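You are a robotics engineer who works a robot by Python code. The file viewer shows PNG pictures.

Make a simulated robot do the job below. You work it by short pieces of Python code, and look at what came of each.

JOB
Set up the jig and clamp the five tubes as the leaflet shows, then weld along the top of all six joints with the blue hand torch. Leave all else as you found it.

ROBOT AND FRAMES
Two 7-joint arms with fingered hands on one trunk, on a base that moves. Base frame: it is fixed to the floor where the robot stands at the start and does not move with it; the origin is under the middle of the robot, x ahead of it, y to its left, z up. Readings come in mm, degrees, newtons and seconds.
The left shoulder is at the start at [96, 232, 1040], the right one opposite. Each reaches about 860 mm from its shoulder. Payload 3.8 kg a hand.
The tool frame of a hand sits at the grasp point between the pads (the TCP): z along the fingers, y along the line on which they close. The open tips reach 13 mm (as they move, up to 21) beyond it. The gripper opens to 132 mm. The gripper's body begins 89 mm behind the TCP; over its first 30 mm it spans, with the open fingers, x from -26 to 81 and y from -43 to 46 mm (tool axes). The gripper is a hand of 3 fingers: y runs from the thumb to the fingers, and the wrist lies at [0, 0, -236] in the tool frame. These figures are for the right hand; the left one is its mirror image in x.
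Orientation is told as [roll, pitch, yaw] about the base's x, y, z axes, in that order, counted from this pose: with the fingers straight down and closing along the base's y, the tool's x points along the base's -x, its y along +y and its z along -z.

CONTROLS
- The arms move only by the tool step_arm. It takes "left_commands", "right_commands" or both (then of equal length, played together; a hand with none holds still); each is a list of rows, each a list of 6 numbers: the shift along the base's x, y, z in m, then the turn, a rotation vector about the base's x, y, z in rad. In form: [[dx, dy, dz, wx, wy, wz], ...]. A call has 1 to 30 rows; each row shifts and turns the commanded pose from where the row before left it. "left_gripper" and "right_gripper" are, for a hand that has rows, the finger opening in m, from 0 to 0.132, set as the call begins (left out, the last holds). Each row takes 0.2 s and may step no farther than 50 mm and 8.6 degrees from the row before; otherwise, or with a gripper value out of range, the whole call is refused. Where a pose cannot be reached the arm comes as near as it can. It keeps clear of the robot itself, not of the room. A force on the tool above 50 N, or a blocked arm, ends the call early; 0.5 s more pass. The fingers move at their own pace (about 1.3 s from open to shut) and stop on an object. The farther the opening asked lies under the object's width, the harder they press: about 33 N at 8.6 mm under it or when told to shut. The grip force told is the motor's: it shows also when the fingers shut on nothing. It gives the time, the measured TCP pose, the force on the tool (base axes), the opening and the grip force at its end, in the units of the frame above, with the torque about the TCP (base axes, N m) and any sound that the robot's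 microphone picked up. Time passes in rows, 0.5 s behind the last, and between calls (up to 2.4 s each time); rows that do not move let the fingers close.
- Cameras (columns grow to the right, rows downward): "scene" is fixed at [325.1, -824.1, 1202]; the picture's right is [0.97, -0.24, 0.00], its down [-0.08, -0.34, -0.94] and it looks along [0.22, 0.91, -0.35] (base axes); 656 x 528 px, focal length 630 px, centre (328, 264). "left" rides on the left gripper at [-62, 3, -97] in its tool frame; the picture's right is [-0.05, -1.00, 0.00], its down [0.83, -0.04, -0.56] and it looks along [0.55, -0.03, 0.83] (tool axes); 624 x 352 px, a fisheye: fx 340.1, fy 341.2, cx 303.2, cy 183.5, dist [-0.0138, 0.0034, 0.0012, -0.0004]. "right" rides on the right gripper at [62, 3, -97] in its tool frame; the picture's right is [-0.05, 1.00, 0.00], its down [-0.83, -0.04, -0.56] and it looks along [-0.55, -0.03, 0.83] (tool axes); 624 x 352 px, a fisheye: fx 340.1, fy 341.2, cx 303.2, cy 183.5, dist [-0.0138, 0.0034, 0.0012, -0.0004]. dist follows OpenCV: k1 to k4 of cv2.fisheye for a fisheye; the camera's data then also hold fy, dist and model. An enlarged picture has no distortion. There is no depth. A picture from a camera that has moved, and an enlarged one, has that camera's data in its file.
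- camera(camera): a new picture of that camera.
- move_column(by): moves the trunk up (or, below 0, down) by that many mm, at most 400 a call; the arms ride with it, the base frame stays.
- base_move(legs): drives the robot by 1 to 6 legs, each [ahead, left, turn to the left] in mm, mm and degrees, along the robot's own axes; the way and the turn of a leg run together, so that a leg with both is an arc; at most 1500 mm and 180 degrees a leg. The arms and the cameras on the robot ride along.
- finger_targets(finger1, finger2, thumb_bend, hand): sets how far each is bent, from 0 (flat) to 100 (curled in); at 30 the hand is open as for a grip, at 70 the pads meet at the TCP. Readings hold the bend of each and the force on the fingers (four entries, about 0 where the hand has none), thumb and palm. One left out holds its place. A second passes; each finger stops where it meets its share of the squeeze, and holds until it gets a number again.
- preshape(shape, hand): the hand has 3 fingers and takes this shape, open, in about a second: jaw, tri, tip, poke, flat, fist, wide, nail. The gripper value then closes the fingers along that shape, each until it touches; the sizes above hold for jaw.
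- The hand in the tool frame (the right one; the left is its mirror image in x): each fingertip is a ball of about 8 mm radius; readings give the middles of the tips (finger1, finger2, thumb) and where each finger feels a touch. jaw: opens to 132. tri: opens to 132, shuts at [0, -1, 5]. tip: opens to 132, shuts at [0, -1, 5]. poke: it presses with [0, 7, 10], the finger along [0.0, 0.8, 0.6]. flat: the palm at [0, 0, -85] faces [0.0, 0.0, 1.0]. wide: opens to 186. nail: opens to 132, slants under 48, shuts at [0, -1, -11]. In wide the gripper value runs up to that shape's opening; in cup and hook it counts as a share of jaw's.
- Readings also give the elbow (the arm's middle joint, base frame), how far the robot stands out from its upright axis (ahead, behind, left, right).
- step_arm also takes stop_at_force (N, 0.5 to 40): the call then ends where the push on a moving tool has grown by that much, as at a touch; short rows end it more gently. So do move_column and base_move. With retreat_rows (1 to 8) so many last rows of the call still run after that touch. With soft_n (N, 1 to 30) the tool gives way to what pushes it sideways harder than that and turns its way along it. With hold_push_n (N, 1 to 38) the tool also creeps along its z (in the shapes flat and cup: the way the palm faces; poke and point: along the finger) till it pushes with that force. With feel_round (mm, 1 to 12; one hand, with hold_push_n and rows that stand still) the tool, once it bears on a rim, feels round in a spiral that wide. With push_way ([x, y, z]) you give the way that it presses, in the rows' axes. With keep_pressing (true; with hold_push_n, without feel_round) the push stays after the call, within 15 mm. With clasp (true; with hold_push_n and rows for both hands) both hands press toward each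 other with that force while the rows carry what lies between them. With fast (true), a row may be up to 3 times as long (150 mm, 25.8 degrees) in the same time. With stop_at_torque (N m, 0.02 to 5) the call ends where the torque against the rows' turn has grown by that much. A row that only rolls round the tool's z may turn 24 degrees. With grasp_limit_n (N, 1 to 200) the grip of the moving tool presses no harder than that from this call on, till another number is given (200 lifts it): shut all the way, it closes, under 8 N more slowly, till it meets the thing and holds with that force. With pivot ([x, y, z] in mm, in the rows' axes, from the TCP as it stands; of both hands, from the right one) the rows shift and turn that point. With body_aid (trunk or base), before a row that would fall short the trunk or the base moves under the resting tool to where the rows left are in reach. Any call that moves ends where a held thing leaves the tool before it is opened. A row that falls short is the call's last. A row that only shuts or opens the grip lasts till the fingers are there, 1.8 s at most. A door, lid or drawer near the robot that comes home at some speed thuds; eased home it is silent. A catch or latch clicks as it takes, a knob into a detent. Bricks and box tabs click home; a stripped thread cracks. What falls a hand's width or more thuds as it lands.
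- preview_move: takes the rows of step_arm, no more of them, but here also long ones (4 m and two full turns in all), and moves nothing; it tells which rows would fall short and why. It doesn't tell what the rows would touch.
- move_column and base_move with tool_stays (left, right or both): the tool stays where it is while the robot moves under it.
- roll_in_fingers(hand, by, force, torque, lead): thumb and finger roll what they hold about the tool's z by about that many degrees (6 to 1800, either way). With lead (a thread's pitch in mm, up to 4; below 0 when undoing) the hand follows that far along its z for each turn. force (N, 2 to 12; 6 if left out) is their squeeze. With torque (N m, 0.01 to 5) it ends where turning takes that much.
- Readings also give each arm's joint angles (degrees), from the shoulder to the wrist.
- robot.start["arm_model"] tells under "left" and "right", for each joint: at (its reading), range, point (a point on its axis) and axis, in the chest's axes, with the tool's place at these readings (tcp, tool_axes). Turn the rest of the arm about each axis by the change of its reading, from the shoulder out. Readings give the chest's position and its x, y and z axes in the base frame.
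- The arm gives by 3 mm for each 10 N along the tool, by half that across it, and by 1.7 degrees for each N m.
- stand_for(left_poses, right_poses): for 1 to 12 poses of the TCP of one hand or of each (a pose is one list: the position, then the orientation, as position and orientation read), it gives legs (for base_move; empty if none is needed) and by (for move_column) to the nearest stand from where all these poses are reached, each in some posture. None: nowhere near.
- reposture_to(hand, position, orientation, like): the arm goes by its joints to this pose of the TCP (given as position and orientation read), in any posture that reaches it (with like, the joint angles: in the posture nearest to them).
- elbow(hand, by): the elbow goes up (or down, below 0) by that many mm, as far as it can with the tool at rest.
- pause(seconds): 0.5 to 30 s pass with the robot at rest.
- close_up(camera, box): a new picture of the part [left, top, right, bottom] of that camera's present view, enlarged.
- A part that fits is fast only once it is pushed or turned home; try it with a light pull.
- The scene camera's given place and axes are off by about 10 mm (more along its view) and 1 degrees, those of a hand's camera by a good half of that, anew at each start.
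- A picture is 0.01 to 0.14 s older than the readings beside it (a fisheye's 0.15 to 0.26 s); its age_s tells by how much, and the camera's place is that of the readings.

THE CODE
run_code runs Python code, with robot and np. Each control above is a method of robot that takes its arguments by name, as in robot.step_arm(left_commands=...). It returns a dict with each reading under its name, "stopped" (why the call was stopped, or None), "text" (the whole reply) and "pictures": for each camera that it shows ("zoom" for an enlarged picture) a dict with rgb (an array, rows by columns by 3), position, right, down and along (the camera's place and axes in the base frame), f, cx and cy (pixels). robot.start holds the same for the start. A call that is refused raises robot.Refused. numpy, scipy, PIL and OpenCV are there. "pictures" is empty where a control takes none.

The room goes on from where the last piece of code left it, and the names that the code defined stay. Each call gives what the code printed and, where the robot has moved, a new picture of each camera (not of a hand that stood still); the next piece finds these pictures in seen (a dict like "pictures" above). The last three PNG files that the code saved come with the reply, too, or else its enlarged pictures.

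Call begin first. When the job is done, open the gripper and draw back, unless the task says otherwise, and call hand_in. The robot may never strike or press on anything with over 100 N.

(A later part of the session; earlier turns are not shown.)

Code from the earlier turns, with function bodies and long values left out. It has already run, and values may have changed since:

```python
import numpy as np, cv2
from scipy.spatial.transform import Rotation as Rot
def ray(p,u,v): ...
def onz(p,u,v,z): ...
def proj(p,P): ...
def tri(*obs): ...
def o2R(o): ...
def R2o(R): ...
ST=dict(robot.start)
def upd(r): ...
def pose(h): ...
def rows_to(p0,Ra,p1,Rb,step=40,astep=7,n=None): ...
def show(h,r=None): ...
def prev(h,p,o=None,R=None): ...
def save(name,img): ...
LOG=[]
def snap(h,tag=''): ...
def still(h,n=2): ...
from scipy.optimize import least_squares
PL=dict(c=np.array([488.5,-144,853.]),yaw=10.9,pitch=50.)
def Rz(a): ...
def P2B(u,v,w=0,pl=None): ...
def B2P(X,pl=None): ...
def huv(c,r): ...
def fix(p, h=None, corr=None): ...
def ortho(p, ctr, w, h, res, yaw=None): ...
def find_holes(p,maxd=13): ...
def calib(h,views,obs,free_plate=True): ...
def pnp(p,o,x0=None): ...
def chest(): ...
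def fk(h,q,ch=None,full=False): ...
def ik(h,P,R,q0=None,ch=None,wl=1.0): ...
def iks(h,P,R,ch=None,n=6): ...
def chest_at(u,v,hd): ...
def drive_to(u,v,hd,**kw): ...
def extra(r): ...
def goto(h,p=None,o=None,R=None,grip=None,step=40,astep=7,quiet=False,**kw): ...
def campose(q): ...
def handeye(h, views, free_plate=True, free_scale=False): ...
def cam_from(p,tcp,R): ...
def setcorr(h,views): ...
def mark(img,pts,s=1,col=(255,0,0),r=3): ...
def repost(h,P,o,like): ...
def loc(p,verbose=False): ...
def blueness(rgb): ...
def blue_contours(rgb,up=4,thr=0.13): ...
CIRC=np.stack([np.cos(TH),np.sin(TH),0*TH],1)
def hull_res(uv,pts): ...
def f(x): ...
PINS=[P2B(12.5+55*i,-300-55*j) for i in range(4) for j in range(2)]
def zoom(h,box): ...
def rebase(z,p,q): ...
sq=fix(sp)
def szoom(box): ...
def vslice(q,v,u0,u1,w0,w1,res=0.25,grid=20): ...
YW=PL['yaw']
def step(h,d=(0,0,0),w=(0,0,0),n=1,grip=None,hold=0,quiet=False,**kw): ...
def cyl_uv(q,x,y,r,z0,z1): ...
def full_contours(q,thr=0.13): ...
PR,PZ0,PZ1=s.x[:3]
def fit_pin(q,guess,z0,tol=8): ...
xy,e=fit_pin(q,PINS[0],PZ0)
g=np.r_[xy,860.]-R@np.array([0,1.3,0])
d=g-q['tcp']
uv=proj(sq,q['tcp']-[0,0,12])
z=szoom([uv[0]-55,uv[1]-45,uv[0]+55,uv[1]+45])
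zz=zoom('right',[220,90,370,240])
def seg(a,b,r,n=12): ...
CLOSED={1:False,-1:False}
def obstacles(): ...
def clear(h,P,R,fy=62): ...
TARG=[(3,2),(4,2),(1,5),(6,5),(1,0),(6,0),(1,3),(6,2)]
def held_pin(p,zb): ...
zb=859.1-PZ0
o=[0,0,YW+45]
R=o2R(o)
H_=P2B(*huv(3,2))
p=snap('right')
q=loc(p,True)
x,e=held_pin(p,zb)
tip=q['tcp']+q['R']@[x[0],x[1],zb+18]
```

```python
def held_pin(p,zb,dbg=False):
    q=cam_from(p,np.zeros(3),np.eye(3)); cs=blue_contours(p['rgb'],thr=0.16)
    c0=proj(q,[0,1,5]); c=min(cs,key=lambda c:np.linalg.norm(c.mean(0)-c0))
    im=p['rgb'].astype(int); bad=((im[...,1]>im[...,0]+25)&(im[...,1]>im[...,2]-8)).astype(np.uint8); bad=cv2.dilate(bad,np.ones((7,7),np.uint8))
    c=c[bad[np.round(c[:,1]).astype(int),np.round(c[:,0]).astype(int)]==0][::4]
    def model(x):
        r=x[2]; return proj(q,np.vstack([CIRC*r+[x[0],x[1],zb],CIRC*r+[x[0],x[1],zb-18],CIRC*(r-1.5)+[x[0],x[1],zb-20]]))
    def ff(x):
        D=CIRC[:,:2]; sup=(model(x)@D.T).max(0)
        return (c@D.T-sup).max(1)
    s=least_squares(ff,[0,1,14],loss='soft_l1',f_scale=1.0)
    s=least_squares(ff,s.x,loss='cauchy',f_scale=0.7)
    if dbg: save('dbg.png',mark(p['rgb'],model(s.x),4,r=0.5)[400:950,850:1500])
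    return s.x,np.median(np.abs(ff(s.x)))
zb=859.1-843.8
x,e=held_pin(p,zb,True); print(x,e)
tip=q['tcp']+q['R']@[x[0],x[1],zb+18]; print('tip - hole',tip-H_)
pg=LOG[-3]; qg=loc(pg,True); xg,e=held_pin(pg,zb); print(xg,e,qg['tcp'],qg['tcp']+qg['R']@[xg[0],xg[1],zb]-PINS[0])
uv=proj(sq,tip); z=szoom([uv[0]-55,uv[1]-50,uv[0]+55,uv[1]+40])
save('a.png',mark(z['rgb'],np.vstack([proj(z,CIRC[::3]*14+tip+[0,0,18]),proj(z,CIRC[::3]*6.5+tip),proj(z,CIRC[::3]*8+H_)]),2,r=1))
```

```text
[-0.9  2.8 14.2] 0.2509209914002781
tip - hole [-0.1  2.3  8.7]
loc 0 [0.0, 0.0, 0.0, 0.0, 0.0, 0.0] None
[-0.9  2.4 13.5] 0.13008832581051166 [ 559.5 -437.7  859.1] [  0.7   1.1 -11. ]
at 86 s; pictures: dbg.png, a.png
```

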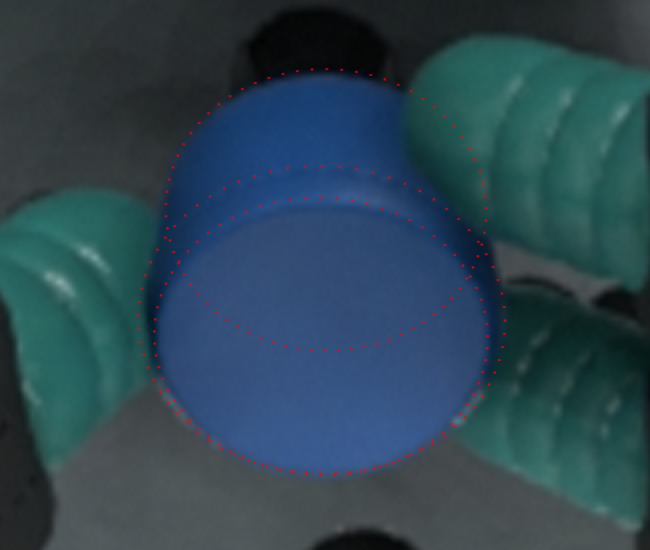

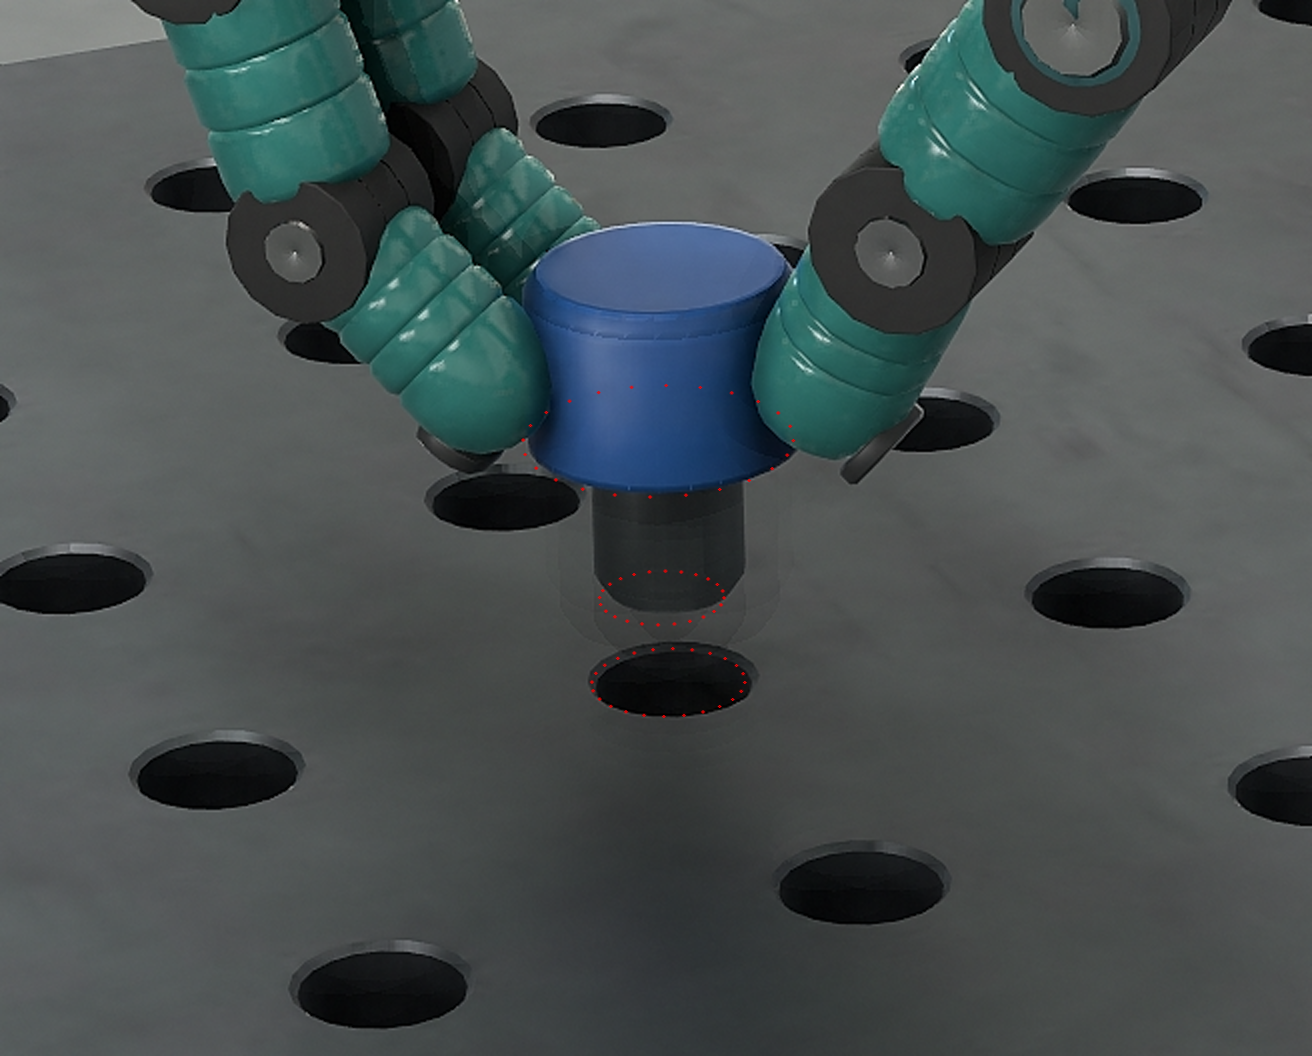

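```python
d=H_-tip
step('right',[d[0],d[1],-4],n=2,hold=1)
r=step('right',[0,0,-26],n=10,stop_at_force=7)
print('head underside above plate',ST['right_position'][2]-zb-PL['c'][2])
```

```text
right pos [ 465.2 -125.   893.9] ori [ 0.2 -0.3 55. ] F [ 0.2 -0.5 -1.7] M [0.05, 0.01, -0.01] gap 20.2 gf 19.9 J [115.  68. -95. 115. -82.  72. 124.] stop: None
   {'right_touch': [[7.7, 12.5, 5.0], [-8.6, 12.7, 5.1], [-0.9, -12.1, 3.9]]}
right pos [ 464.6 -126.5  870.9] ori [ 0.3 -0.3 55. ] F [0.9 0.2 1.2] M [0.06, 0.02, 0.0] gap 20.3 gf 19.3 J [113.  67. -96. 115. -84.  70. 125.] stop: stopped in row 10 (right hand): the force on the tool changed by as much as was asked; the commanded pose now lies on the row's line, as far along as the tool got
   {'right_touch': [[7.3, 11.8, 5.5], [-9.3, 13.5, 4.7], [-0.9, -12.1, 4.1]]}
head underside above plate 0.7999999999999545
at 90 s; pictures: scene, right
```

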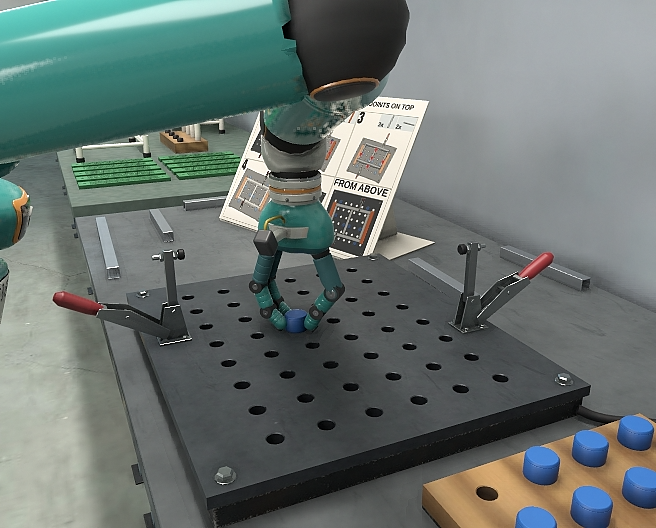

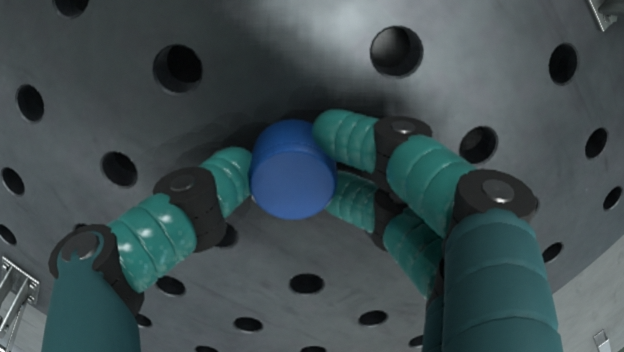

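```python
step('right',[0,0,0.5],n=1,hold=3,grip=40)
step('right',[0,0,50],n=3,hold=1)
uv=proj(sq,H_); z=szoom([uv[0]-55,uv[1]-50,uv[0]+55,uv[1]+40])
save('a.png',mark(z['rgb'],np.vstack([proj(z,CIRC[::3]*14+H_),proj(z,CIRC[::3]*12.5+H_+[0,0,20])]),2,r=1))
```

```text
right pos [ 464.6 -126.4  871. ] ori [ 0.3 -0.2 55. ] F [ 0.2 -0.4 -0.6] M [0.02, 0.01, 0.01] gap 41.0 gf 0.1 J [113.  67. -96. 115. -84.  70. 125.] stop: None
right pos [ 464.2 -125.4  920.7] ori [ 0.3 -0.3 55. ] F [ 0.  -1.  -0.1] M [-0.02, 0.02, -0.01] gap 41.1 gf 0.0 J [117.  69. -93. 116. -79.  75. 123.] stop: None
at 93 s; pictures: scene, right, a.png
```

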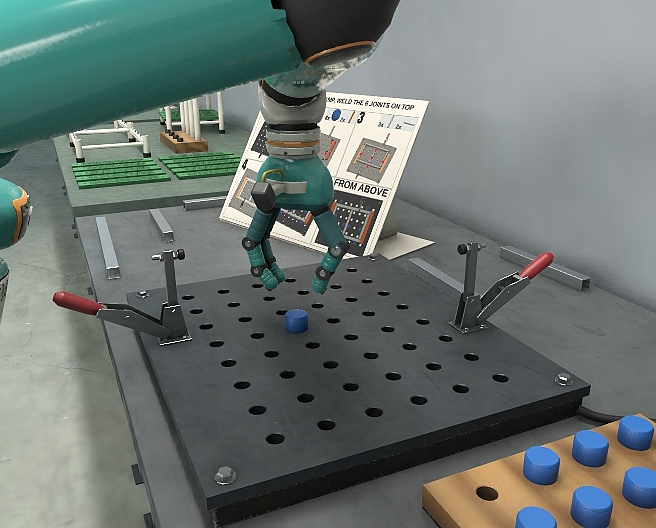

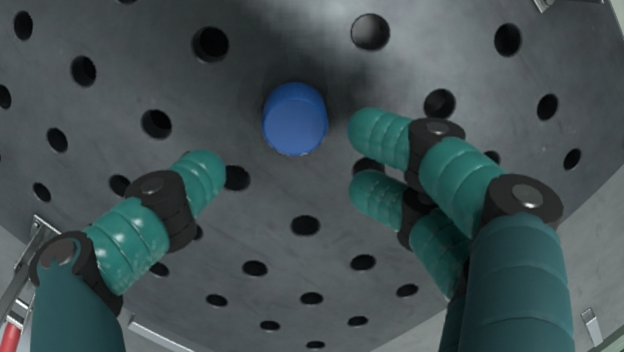

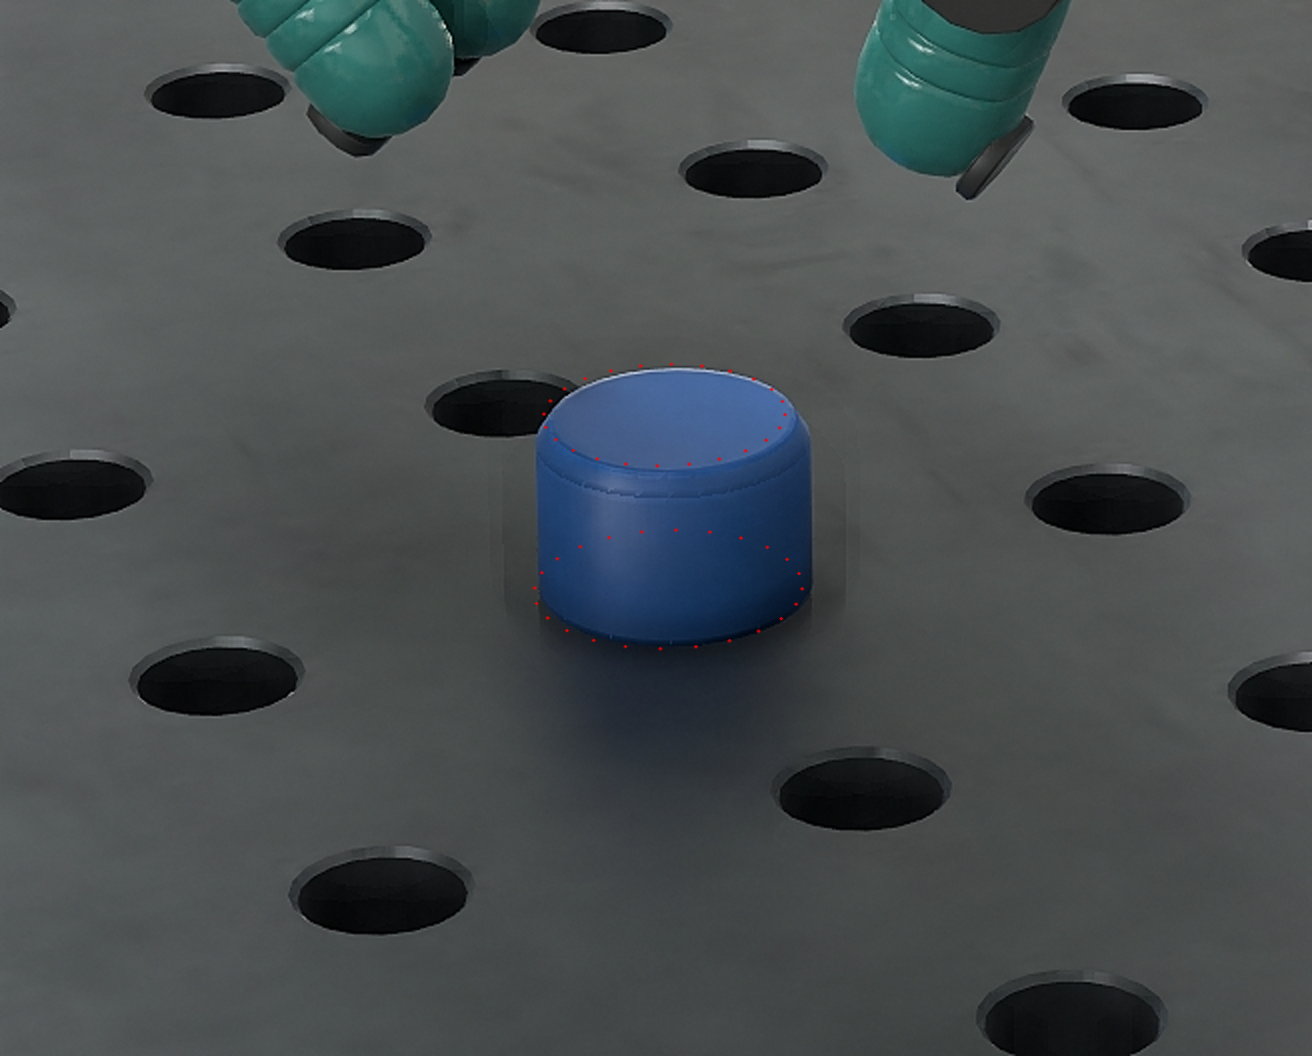

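```python
class Halt(Exception): pass
def must(r,allow_stop=False):
    if r.get('short') or (r['stopped'] and not allow_stop): raise Halt(str(r['stopped']))
    return r
def G(h,p=None,o=None,**kw):
    kw.setdefault('quiet',True); return must(goto(h,p,o,**kw))
def path_clear(h,P,R,margin=10):
    p0,Ra=pose(h); w=Rot.from_matrix(R@Ra.T).as_rotvec()
    m=min(clear(h,p0+(np.array(P)-p0)*t,Rot.from_rotvec(w*t).as_matrix()@Ra) for t in np.linspace(0,1,25))
    if m<margin: raise Halt('path clearance %.0f'%m)
def GS(h,P,o,margin=10,**kw):
    path_clear(h,P,o2R(o),margin); return G(h,P,o,**kw)
def pick_pin(k,yaw=45):
    o=[0,0,YW+yaw]; R=o2R(o); off=R@np.array([0,2.,0])
    GS('right',np.r_[PINS[k][:2],935]-off,o,grip=45)
    G('right',np.r_[PINS[k][:2],890]-off,o,step=25); still('right')
    p=snap('right'); q=loc(p); fp=fit_pin(q,PINS[k],PZ0)
    xy=fp[0] if fp and fp[1]<1.5 and np.linalg.norm(fp[0]-PINS[k][:2])<3 else PINS[k][:2]
    d=np.r_[xy,860.]-off-q['tcp']
    step('right',[d[0],d[1],-8],n=2,quiet=True)
    must(step('right',[0,0,d[2]+8],n=5,stop_at_force=4,quiet=True))
    step('right',n=1,grip=0,hold=2,grasp_limit_n=20,quiet=True)
    zg=ST['right_position'][2]
    print('pick',k,'fit',fp and (np.round(fp[0]-PINS[k][:2],1),round(fp[1],2)),'z',zg,'gap',ST['right_finger_gap'],ST['right_fingertips'])
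    if not 17<ST['right_finger_gap']<26: raise Halt('grip')
    must(step('right',[0,0,24],n=6,stop_at_force=12,quiet=True))
    must(step('right',[0,0,52],n=3,quiet=True))
    return zg-843.8
def place_pin(c,r_,zb,yaw=45,via=()):
    o=[0,0,YW+yaw]; R=o2R(o); Hh=P2B(*huv(c,r_)); off=R@np.array([0,2.,0])
    for P,y in via: GS('right',P,[0,0,YW+y])
    GS('right',Hh+[0,0,max(80,pose('right')[0][2]-Hh[2])]-off,o)
    GS('right',Hh+[0,0,42]-off,o,step=25); still('right')
    for it in range(2):
        p=snap('right'); q=loc(p); x,e=held_pin(p,zb)
        tip=q['tcp']+q['R']@[x[0],x[1],zb+17]; d=Hh-tip
        print(' held',x,round(e,2),'d',d)
        if e>0.8 or np.linalg.norm(d[:2])>6: raise Halt('pin fit')
        step('right',[d[0],d[1],0],n=1,hold=1,quiet=True)
        if np.linalg.norm(d[:2])<1: break
    step('right',[0,0,d[2]+4],n=1,quiet=True)
    r=step('right',[0,0,-24],n=10,stop_at_force=7,quiet=True)
    hgt=ST['right_position'][2]-zb-PL['c'][2]; print(' inserted, head above plate',round(hgt,1),ST['right_force'],bool(r['stopped']))
    if hgt>2.2: raise Halt('not in')
    step('right',[0,0,0.5],n=1,hold=3,grip=39,quiet=True)
    step('right',[0,0,64],n=3,quiet=True)
zb=pick_pin(1); place_pin(4,2,zb)
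```

```text
pick 1 fit (array([0.2, 0.8]), np.float64(0.43)) z 859.3 gap 23.7 [[12.0, 15.1, 3.6], [-11.4, 16.9, 4.4], [-0.4, -20.1, 3.4]]
   {'right_touch': [[7.8, 9.8, 4.4], [-9.0, 11.8, 4.4], [-0.3, -13.9, 2.4]]}
   {'right_touch': [[8.4, 9.6, 4.4], [-8.6, 11.8, 5.6], [-1.1, -14.2, 3.2]]}
 held [-1.   0.7 14. ] 0.26 d [-1.8  2.  -8. ]
 held [-0.9  0.7 14. ] 0.23 d [-0.7  0.4 -8.7]
 inserted, head above plate -0.1 [0.1, -2.5, 0.5] True
at 114 s; pictures: scene, right
```

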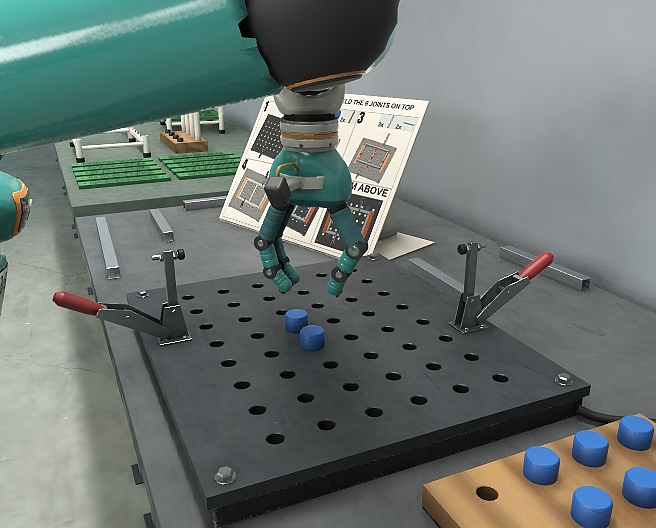

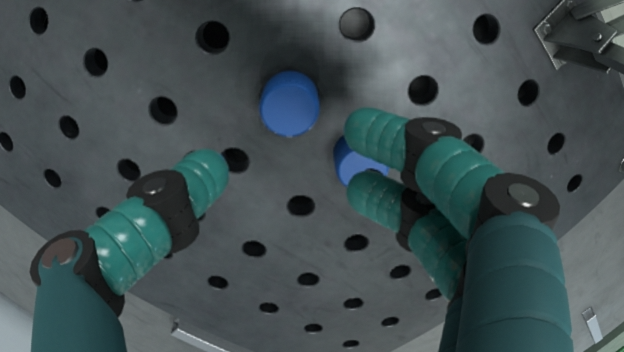

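```python
zb=pick_pin(2); place_pin(1,5,zb,via=[(P2B(30,-100,80),45),(P2B(50,60,80),45)])
GS('right',P2B(50,60,80),[0,0,YW+45]); GS('right',P2B(30,-150,80),[0,0,YW+45])
zb=pick_pin(3); place_pin(6,5,zb,via=[(P2B(100,-200,80),45)])
```

```text
pick 2 fit (array([ 0.1, -0.2]), np.float64(0.54)) z 860.6 gap 21.4 [[11.9, 18.6, 5.2], [-11.7, 19.2, 3.9], [0.1, -17.4, 4.1]]
   {'right_touch': [[8.7, 13.0, 4.3], [-8.7, 13.8, 6.2], [-1.2, -11.8, 2.3]]}
   {'right_touch': [[8.1, 12.8, 4.8], [-9.1, 14.0, 4.9], [-1.2, -11.2, 2.8]]}
   {'right_touch': [[8.0, 12.7, 4.8], [-9.4, 14.2, 5.1], [-0.7, -12.0, 2.9]]}
   {'right_touch': [[8.0, 12.8, 4.7], [-9.4, 13.5, 5.5], [-0.9, -11.8, 2.6]]}
 held [-0.4  2.8 14. ] 0.23 d [-0.1 -1.1 -7. ]
 held [-0.4  2.8 14. ] 0.22 d [-0.3 -0.6 -6.5]
 inserted, head above plate 1.1 [-2.4, 0.1, 2.1] False
pick 3 fit (array([-0.2,  0.9]), np.float64(0.44)) z 860.2 gap 22.1 [[11.7, 16.6, 5.6], [-12.0, 19.5, 4.7], [0.3, -18.0, 3.0]]
   {'right_touch': [[7.3, 11.0, 4.9], [-8.8, 13.4, 3.3], [-1.0, -12.4, 2.6]]}
   {'right_touch': [[8.0, 10.8, 4.5], [-8.7, 14.1, 4.2], [-1.0, -11.3, 3.1]]}
   {'right_touch': [[8.6, 10.7, 4.7], [-8.5, 14.0, 3.8], [-1.1, -12.5, 2.8]]}
 held [-1.6  2.2 14. ] 0.26 d [ 0.9 -2.6 -6.2]
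 held [-1.6  2.3 14. ] 0.25 d [ 0.2 -0.5 -5.9]
 inserted, head above plate 0.3 [-1.9, 2.3, 5.7] False
at 162 s; pictures: scene, right
```

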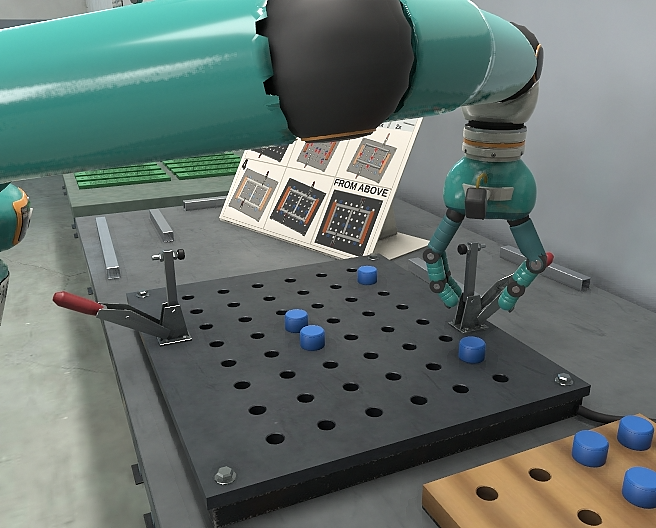

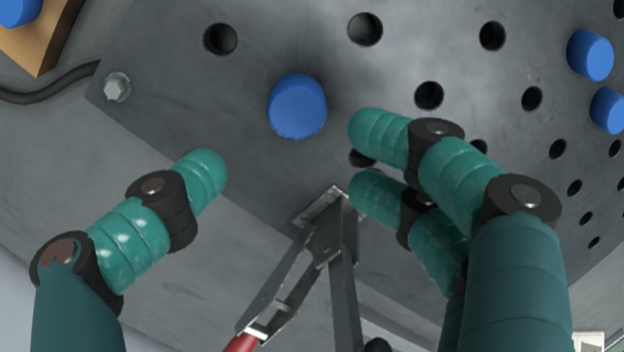

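```python
for t,y in [((6,0),45),((1,0),225),((1,0),270)]:
    for z in (15,80):
        q_,e,m=ik('right',P2B(*huv(*t),z),o2R([0,0,YW+y]),[120,70,-95,115,-80,70,120 if y<100 else -20]); print(t,np.round(q_),round(e,1),round(m))
GS('right',P2B(100,-200,80),[0,0,YW+45])
zb=pick_pin(4); place_pin(6,0,zb,via=[(P2B(0,-200,80),45)]); show('right')
```

```text
(6, 0) [ 60.  97. -44. 141. -91.  79. 118.] 0.0 3
(6, 0) [ 61. 100. -31. 140. -78.  87. 116.] 0.0 4
(1, 0) [115.  49. -91. 123. -88.  73. -28.] 0.0 21
(1, 0) [122.  52. -88. 123. -77.  76. -31.] 0.0 21
(1, 0) [115.  49. -91. 123. -88.  73. -73.] 0.0 21
(1, 0) [122.  52. -88. 123. -77.  76. -76.] 0.0 21
pick 4 fit (array([-0. , -0.2]), np.float64(0.6)) z 861.3 gap 20.8 [[11.9, 16.8, 5.1], [-11.6, 17.2, 5.5], [0.6, -19.3, 3.2]]
   {'right_touch': [[7.8, 12.7, 4.1], [-9.7, 12.6, 5.7], [-0.8, -13.1, 3.2]]}
   {'right_touch': [[7.9, 12.2, 4.6], [-8.9, 12.9, 5.1], [-0.8, -12.9, 5.0]]}
   {'right_touch': [[8.2, 12.1, 5.3], [-8.3, 13.5, 5.2], [-0.9, -13.1, 4.4]]}
 held [-0.5  1.8 14.1] 0.21 d [-0.  -2.2 -5. ]
 held [-0.5  1.8 14.1] 0.26 d [-0.1 -1.7 -5.4]
 inserted, head above plate 0.3 [0.1, 1.1, 2.6] True
right pos [ 392.8 -290.7  936. ] ori [ 0.  -0.1 55.1] F [ 0.2 -0.3 -0.2] M [-0.02, 0.03, 0.0] gap 39.9 gf 0.0 J [ 98. 104. -75. 141. -79.  79. 114.] stop: None
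at 186 s; pictures: scene, right
```

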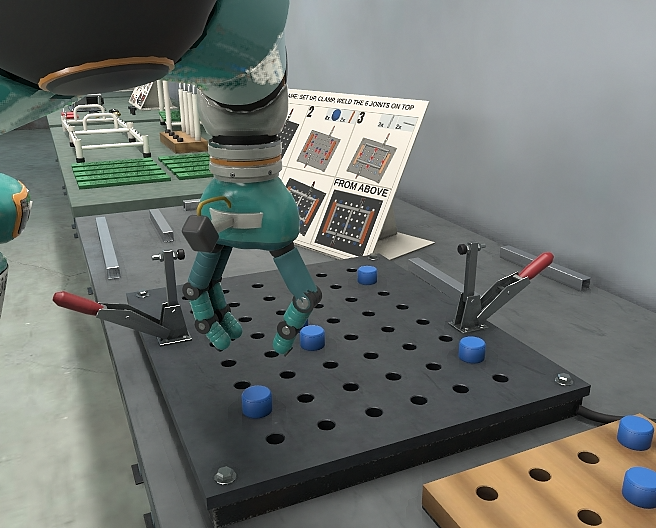

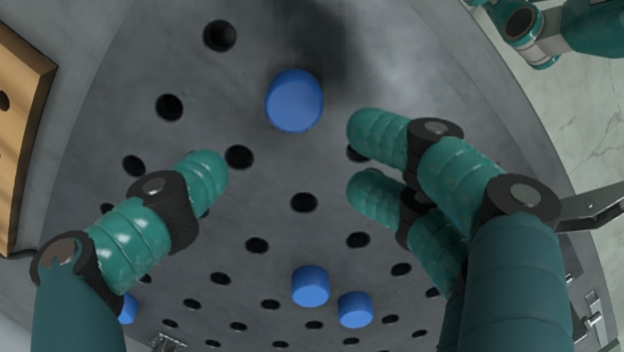

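```python
_extra=extra
def extra(r): return {k:v for k,v in _extra(r).items() if not k.endswith('_touch')}
zb=pick_pin(5); place_pin(1,0,zb,yaw=225,via=[(P2B(20,-150,80),45),(P2B(0,30,80),135),(P2B(-20,120,80),225)]); show('right')
GS('right',P2B(-20,120,80),[0,0,YW+225]); GS('right',P2B(0,30,80),[0,0,YW+135]); GS('right',P2B(10,-150,80),[0,0,YW+45])
GS('right',P2B(80,-440,130),[0,0,YW]); still('right'); B1=snap('right')
```

```text
pick 5 fit (array([0.5, 0.5]), np.float64(0.62)) z 858.7 gap 21.6 [[12.1, 16.8, 5.0], [-12.1, 16.7, 4.7], [-0.8, -19.7, 3.0]]
 held [-0.1  1.5 13.9] 0.21 d [-0.7 -0.6 -8.1]
 inserted, head above plate 1.4 [1.0, -0.5, 2.1] True
right pos [346.1 -41.2 934.1] ori [   0.2   -0.3 -124.8] F [ 0.3 -0.3 -0.2] M [0.01, -0.01, 0.01] gap 38.8 gf 0.0 J [103.  48. -68. 122. -85.  93. -28.] stop: None
at 223 s; pictures: scene, right
```

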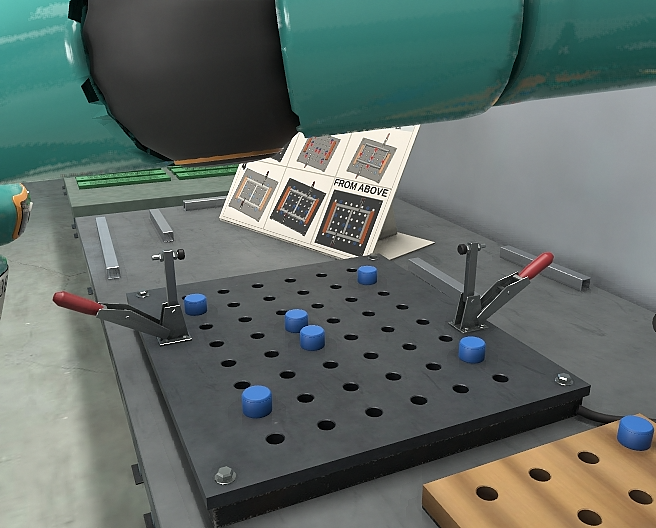

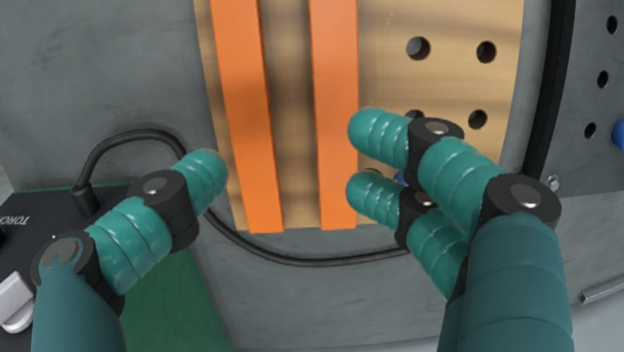

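```python
GS('right',P2B(10,-400,150),[0,0,YW],grip=132); still('right',4); B1=snap('right')
GS('right',P2B(95,-450,130),[0,0,YW+90]); still('right'); B2=snap('right')
b1,b2=loc(B1,True),loc(B2,True)
def og(q,u,v,w,W,Hh,res=0.4,grid=20,lab=True):
    im=ortho(q,P2B(u,v,w),W,Hh,res).copy(); ny,nx=im.shape[:2]
    for uu in np.arange(np.ceil((u-Hh/2)/grid)*grid,u+Hh/2,grid):
        y=int(round((ny-1)/2-(uu-u)/res))
        if lab: cv2.putText(im,str(int(uu)),(0,y+4),0,0.4,(255,255,0),1)
        for vv in np.arange(np.ceil((v-W/2)/grid)*grid,v+W/2,grid):
            x=int(round((nx-1)/2-(vv-v)/res)); cv2.drawMarker(im,(x,y),(255,255,0),0,5,1)
            if lab: cv2.putText(im,str(int(vv)),(x-16,10),0,0.35,(255,255,0),1)
    return im
save('a.png',np.hstack([og(b,95,-445,7,140,270,0.3) for b in (b1,b2)]))
```

```text
loc 6 [-0.87, -0.9, 0.13, -0.03, 0.06, 0.08] 0.05
loc 6 [-1.14, 0.14, 0.61, 0.04, 0.18, 0.25] 0.04
at 228 s; pictures: scene, right, a.png
```

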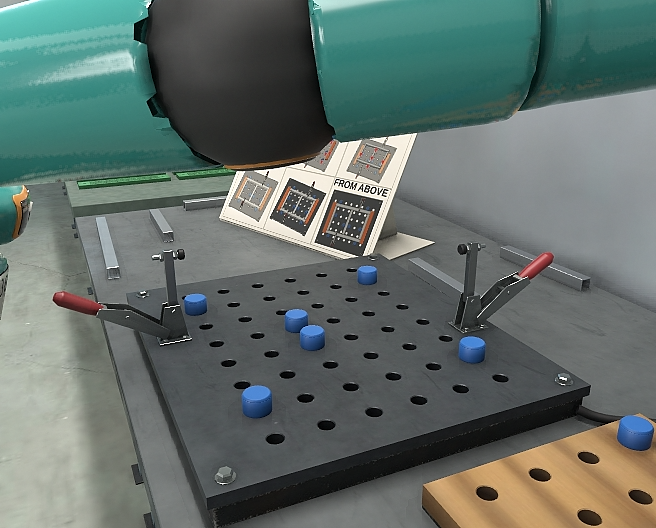

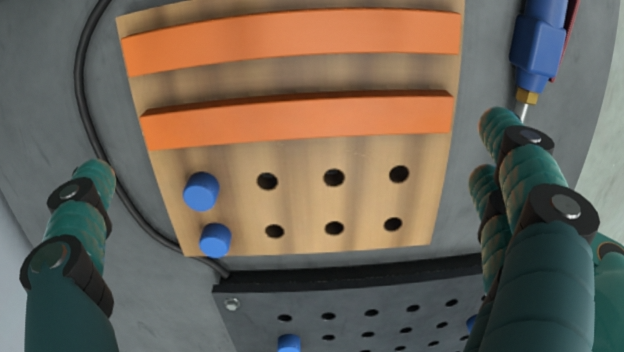

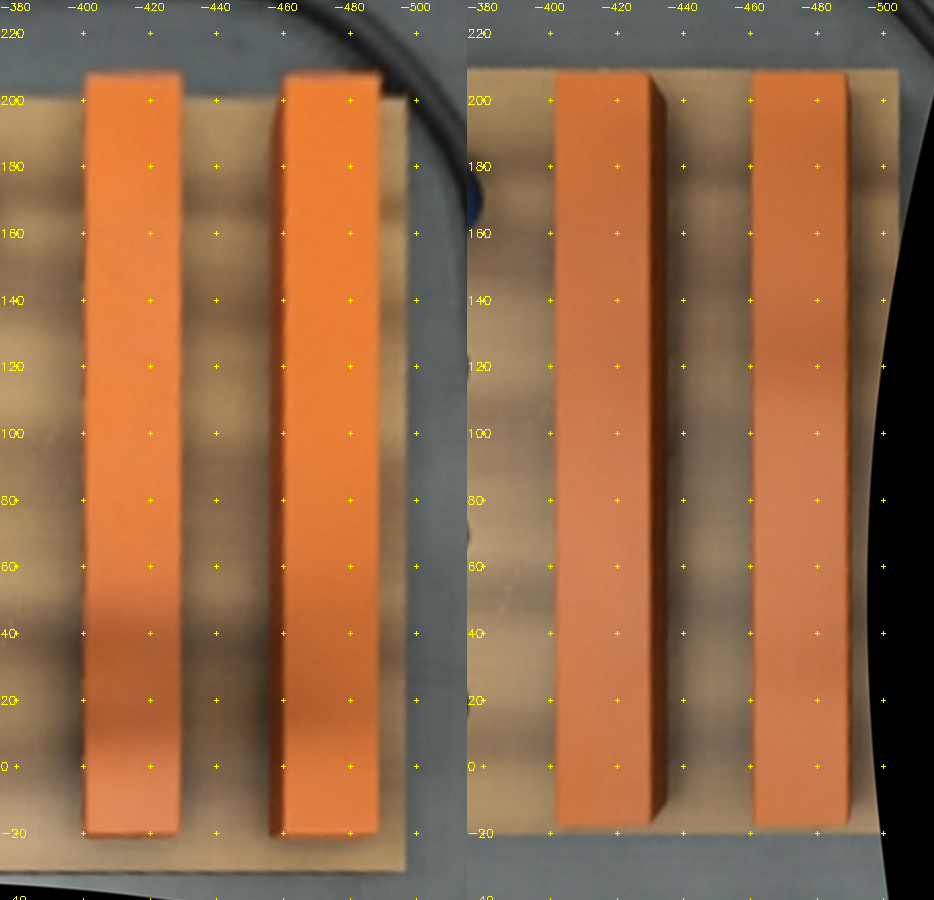

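```python
o=[0,0,YW]
def fine(h,P,R,tol=0.5,n=2,verbose=True):
    """bring the TCP to P,R by the grid-refined pose"""
    for it in range(n):
        q=loc(snap(h)); d=np.array(P)-q['tcp']; w=np.degrees(Rot.from_matrix(R@q['R'].T).as_rotvec())
        if verbose: print(' fine',np.round(d,2).tolist(),np.round(w,2).tolist())
        if np.linalg.norm(d)<tol and np.linalg.norm(w)<0.2: break
        if np.linalg.norm(d)>10 or np.linalg.norm(w)>4: raise Halt('fine')
        step(h,d,w,n=1,hold=1,quiet=True)
    return q
GS('right',P2B(95,-415,70),o,grip=38)
G('right',P2B(95,-415,32),o,step=20); still('right')
fine('right',P2B(95,-415,32),o2R(o))
p=snap('right'); q=loc(p,True); save('a.png',og(q,140,-415,5,100,180,0.25,10,False))
print(B2P(q['tcp']))
```

```text
fine [-1.38, -1.31, 0.1] [-0.08, -0.12, -0.14]
 fine [1.52, 0.39, -1.6] [-0.08, -0.12, -0.14]
loc 0 [0.0, 0.0, 0.0, 0.0, 0.0, 0.0] None
[  96.1 -415.    31.5]
at 234 s; pictures: scene, right, a.png
```

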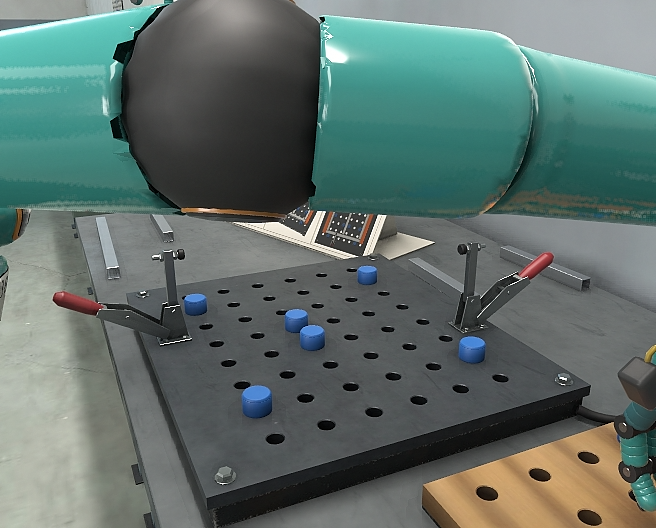

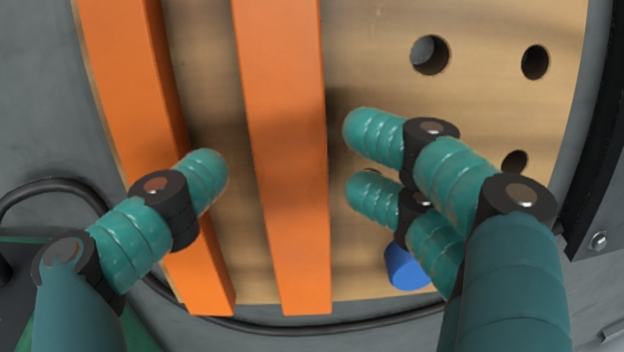

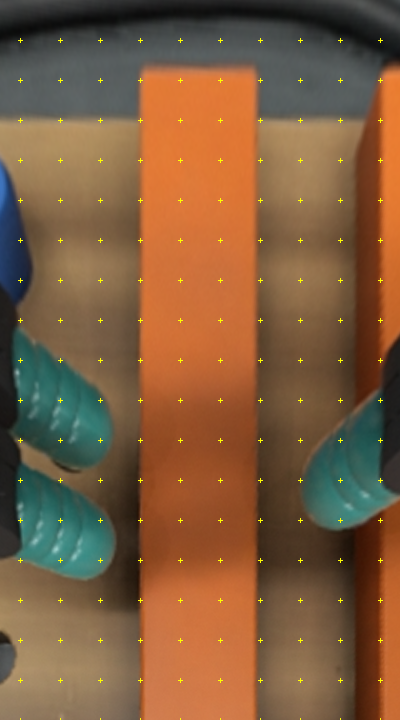

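```python
dz=860-q['tcp'][2]
must(step('right',[-0.7,0,dz],n=8,stop_at_force=4))
step('right',n=1,grip=0,hold=2,grasp_limit_n=35); print(ST['right_fingertips'])
BG=snap('right')
r=step('right',[0,0,10],n=5,stop_at_force=20,hold=2)
print(ST.get('right_mean force'))
```

```text
right pos [ 657.5 -535.   859.4] ori [-0.2 -0.5  9.8] F [ 0.  -0.4  0.4] M [0.0, 0.01, -0.01] gap 37.7 gf 0.0 J [ 80.  89. -76.  59. -74.  76.  87.] stop: None
right pos [ 657.8 -535.4  858.7] ori [-0.1 -0.5  9.7] F [ 0.  -0.5 -0.1] M [0.08, 0.0, -0.01] gap 26.1 gf 33.2 J [ 80.  89. -76.  59. -74.  76.  87.] stop: None
[[11.9, 19.7, 4.4], [-10.9, 19.2, 3.3], [-0.5, -21.0, 3.2]]
right pos [ 658.5 -537.1  870.3] ori [-0.2 -0.5  9.7] F [ -0.7   0.8 -10.1] M [-0.01, 0.01, -0.05] gap 25.5 gf 33.4 J [ 80.  90. -75.  59. -74.  77.  88.] stop: None
[-0.29, 0.14, -8.88]
at 239 s; pictures: scene, right
```

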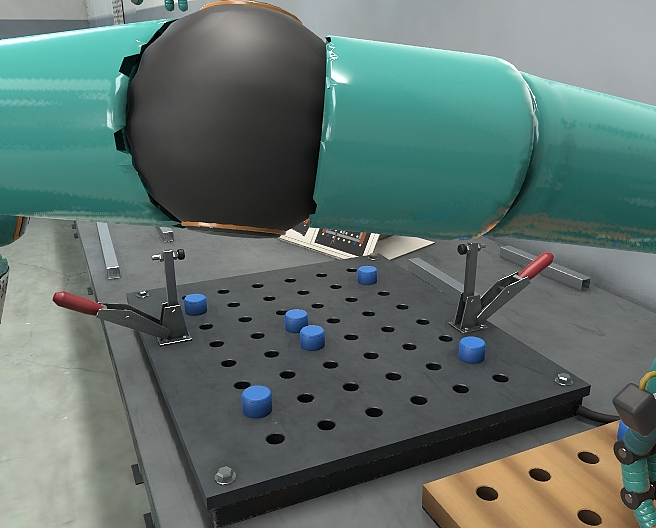

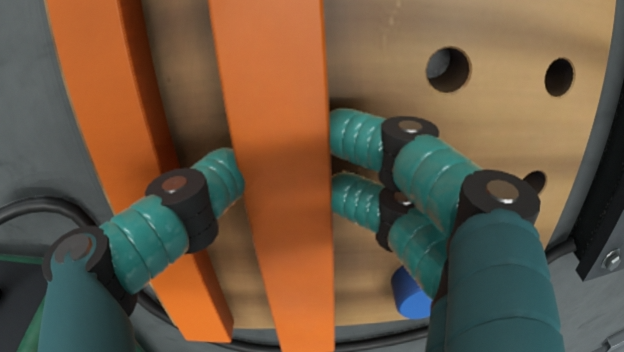

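```python
must(step('right',[0,0,20],n=5,stop_at_force=10,quiet=True))
step('right',[0,0,45],n=4)
GS('right',P2B(0,-175,80),o,step=20)
G('right',P2B(0,-175,52),o,step=10); still('right'); show('right')
p=snap('right'); q=loc(p,True); print(B2P(q['tcp']),R2o(q['R']))
z=szoom([240,310,530,480]); save('a.png',cv2.resize(z['rgb'],None,fx=2,fy=2,interpolation=cv2.INTER_CUBIC))
```

```text
right pos [ 658.6 -534.9  933.3] ori [-0.2 -0.5  9.7] F [ 0.6 -0.4 -9.5] M [0.01, 0.03, -0.03] gap 25.5 gf 33.2 J [ 87.  92. -73.  59. -77.  86.  88.] stop: None
right pos [ 522.9 -315.7  904.6] ori [-0.4  0.2 10.3] F [-0.3  0.5 -9.9] M [0.02, 0.0, 0.02] gap 25.4 gf 32.8 J [ 86.  94. -70. 113. -83.  80. 139.] stop: None
loc 5 [-1.34, -0.54, 0.29, 0.03, 0.14, -0.15] 0.14
[  -1.8 -175.1   50.1] [-0.3  0.3 10.1]
at 247 s; pictures: scene, right, a.png
```

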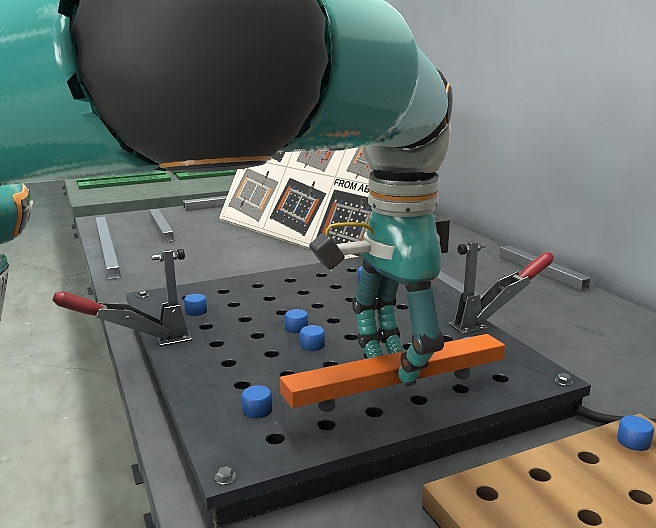

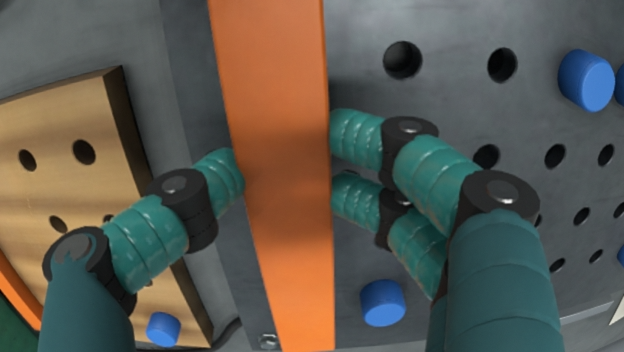

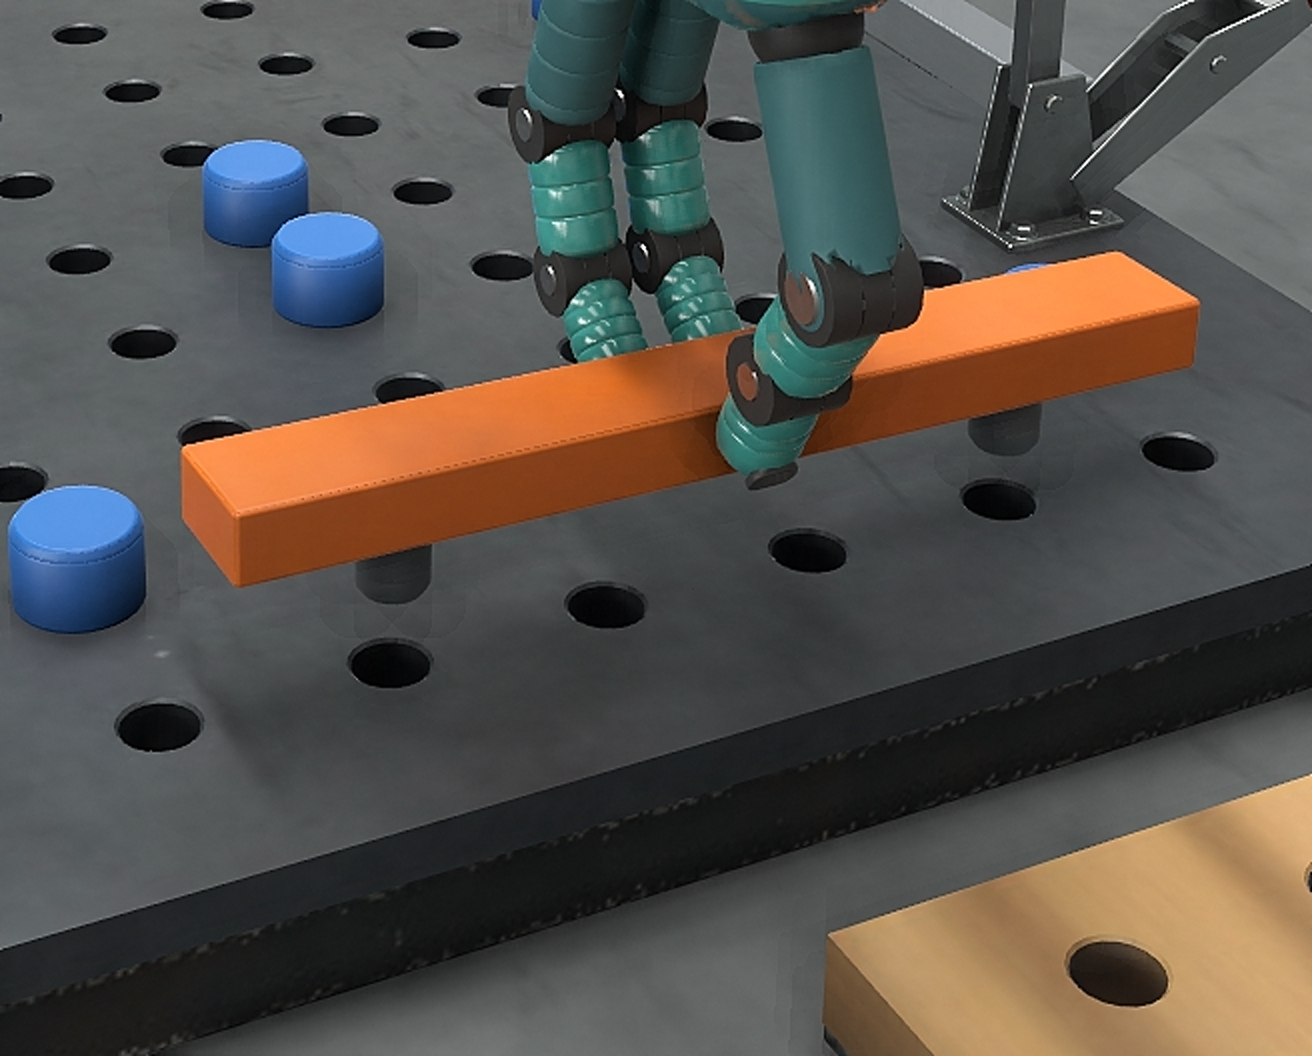

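```python
def orange_pts(q,near,up=3):
    im=cv2.resize(q['rgb'],None,fx=up,fy=up,interpolation=cv2.INTER_CUBIC).astype(np.float32)
    s_=(im[...,0]-im[...,1])/(im.sum(2)+20)
    m=((s_>0.15)&(im[...,0]>60)).astype(np.uint8); m=cv2.morphologyEx(m,cv2.MORPH_OPEN,np.ones((5,5),np.uint8))
    cs,_=cv2.findContours(m,cv2.RETR_EXTERNAL,cv2.CHAIN_APPROX_NONE)
    c=np.vstack([c[:,0] for c in cs if cv2.contourArea(c)>300*up*up]).astype(float); c=(c+.5)/up-.5
    Hh,Ww=q['rgb'].shape[:2]; c=c[(c[:,0]>2)&(c[:,1]>2)&(c[:,0]<Ww-3)&(c[:,1]<Hh-3)]
    a=q['rgb'].astype(int); bad=cv2.dilate(((a[...,1]>a[...,0]+12)&(a[...,1]>a[...,2]-4)).astype(np.uint8),np.ones((9,9),np.uint8))
    return c[bad[np.round(c[:,1]).astype(int),np.round(c[:,0]).astype(int)]==0][::6]
SG=np.array([[a,b,c] for a in(-1,1) for b in(-1,1) for c in(-1,1)])*0.5
def box_pts(x,dims):
    Rb=Rz(PL['yaw'])@Rot.from_euler('xyz',x[3:6],degrees=True).as_matrix()
    return P2B(*x[:3])+(SG*dims)@Rb.T
from scipy.spatial import ConvexHull
def sil_dist(q,rays,V):
    # signed angular distance of rays to the outline of the convex body V, scaled to mm
    c=np.array(q['position']); Dv=V-c; dist=np.linalg.norm(Dv.mean(0)); a=Dv.mean(0)/dist
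    e1=np.cross(a,[0.3,0.5,0.1]); e1/=np.linalg.norm(e1); e2=np.cross(a,e1)
    hv=ConvexHull(np.stack([Dv@e1/(Dv@a),Dv@e2/(Dv@a)],1)).vertices
    N=np.cross(Dv[hv],Dv[np.roll(hv,-1)]); N/=np.linalg.norm(N,axis=1)[:,None]; N*=-np.sign(N@a)[:,None]
    return (rays@N.T).max(1)*dist
def fit_box(views,x0,dims,prior,free_dims=False):
    D=[]
    for q,pts in views:
        rr=np.array([ray(q,*u)[1] for u in pts]); d=sil_dist(q,rr,box_pts(np.array(x0,float),np.array(dims))); D.append((q,rr[np.abs(d)<7]))
    def ff(x):
        V=box_pts(x,x[6:] if free_dims else np.array(dims))
        return np.concatenate([sil_dist(q,rr,V)*np.sqrt(30/len(rr)) for q,rr in D])
    X0=np.r_[x0,dims] if free_dims else np.array(x0,float); pr=np.r_[prior,[3,1,1]] if free_dims else np.array(prior)
    def gg(x):
        e=ff(x)/0.1; return np.r_[np.sign(e)*np.sqrt(np.log1p(e*e)),(x-X0)/pr]
    s=least_squares(lambda x:np.r_[ff(x)/0.2,(x-X0)/pr],X0,loss='soft_l1')
    s=least_squares(gg,s.x)
    return s.x,[round(float(np.median(np.abs(sil_dist(q,rr,box_pts(s.x,s.x[6:] if free_dims else np.array(dims)))))),2) for q,rr in D]
t=B2P(q['tcp']); x0=[t[0],t[1],t[2]-6,0,0,0]
x,e=fit_box([(q,orange_pts(q,None)),(z,orange_pts(z,None))],x0,[228,28,18],[3,3,3,2,2,2],True); print(np.round(x,2).tolist(),e)
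x2,e=fit_box([(q,orange_pts(q,None))],x0,x[6:],[1,3,0.5,0.5,0.5,2]); print(np.round(x2,2).tolist(),e)
x3,e=fit_box([(z,orange_pts(z,None))],x0,x[6:],[3,3,0.5,0.5,0.5,2]); print(np.round(x3,2).tolist(),e)
```

```text
[0.75, -175.01, 42.48, -2.22, 1.57, 0.52, 228.65, 28.77, 15.62] [0.06, 0.06]
[-2.07, -174.75, 43.04, 0.19, 1.44, 0.53] [0.05]
[0.47, -175.58, 42.87, -2.14, 1.65, 0.65] [0.07]
at 247 s; pictures: none, as the robot has not moved
```

```python
def correct_box(h,x,tgt,q,**kw):
    """move so that the body at plate pose x gets to pose tgt"""
    Rp=Rz(PL['yaw']); Ra=Rp@Rot.from_euler('xyz',x[3:6],degrees=True).as_matrix(); Rb=Rp@Rot.from_euler('xyz',tgt[3:6],degrees=True).as_matrix()
    dR=Rb@Ra.T; newt=P2B(*tgt[:3])+dR@(q['tcp']-P2B(*x[:3])); d=newt-q['tcp']; w=np.degrees(Rot.from_matrix(dR).as_rotvec())
    n=int(max(1,np.ceil(np.linalg.norm(d)/8),np.ceil(np.linalg.norm(w)/2)))
    return step(h,d,w,n=n,hold=2,quiet=True,**kw)
BD=[228.6,28.7,16]
def meas_bar(box):
    p=snap('right'); q=loc(p); t=B2P(q['tcp']); z=szoom(box)
    x,e=fit_box([(q,orange_pts(q,None)),(z,orange_pts(z,None))],[t[0],t[1],t[2]-7,0,0,0],BD,[3,3,3,2,2,2]); print('bar',np.round(x,2).tolist(),e,'tcp',t)
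    return x,q,z
correct_box('right',x,[0,-175,30,0,0,0],q)
x,q,z=meas_bar([240,310,530,480]); save('a.png',cv2.resize(z['rgb'],None,fx=2,fy=2,interpolation=cv2.INTER_CUBIC))
```

```text
bar [0.67, -175.35, 29.77, -1.62, -0.22, -0.04] [0.11, 0.07] tcp [  -2.2 -175.5   37.8]
at 248 s; pictures: scene, right, a.png
```

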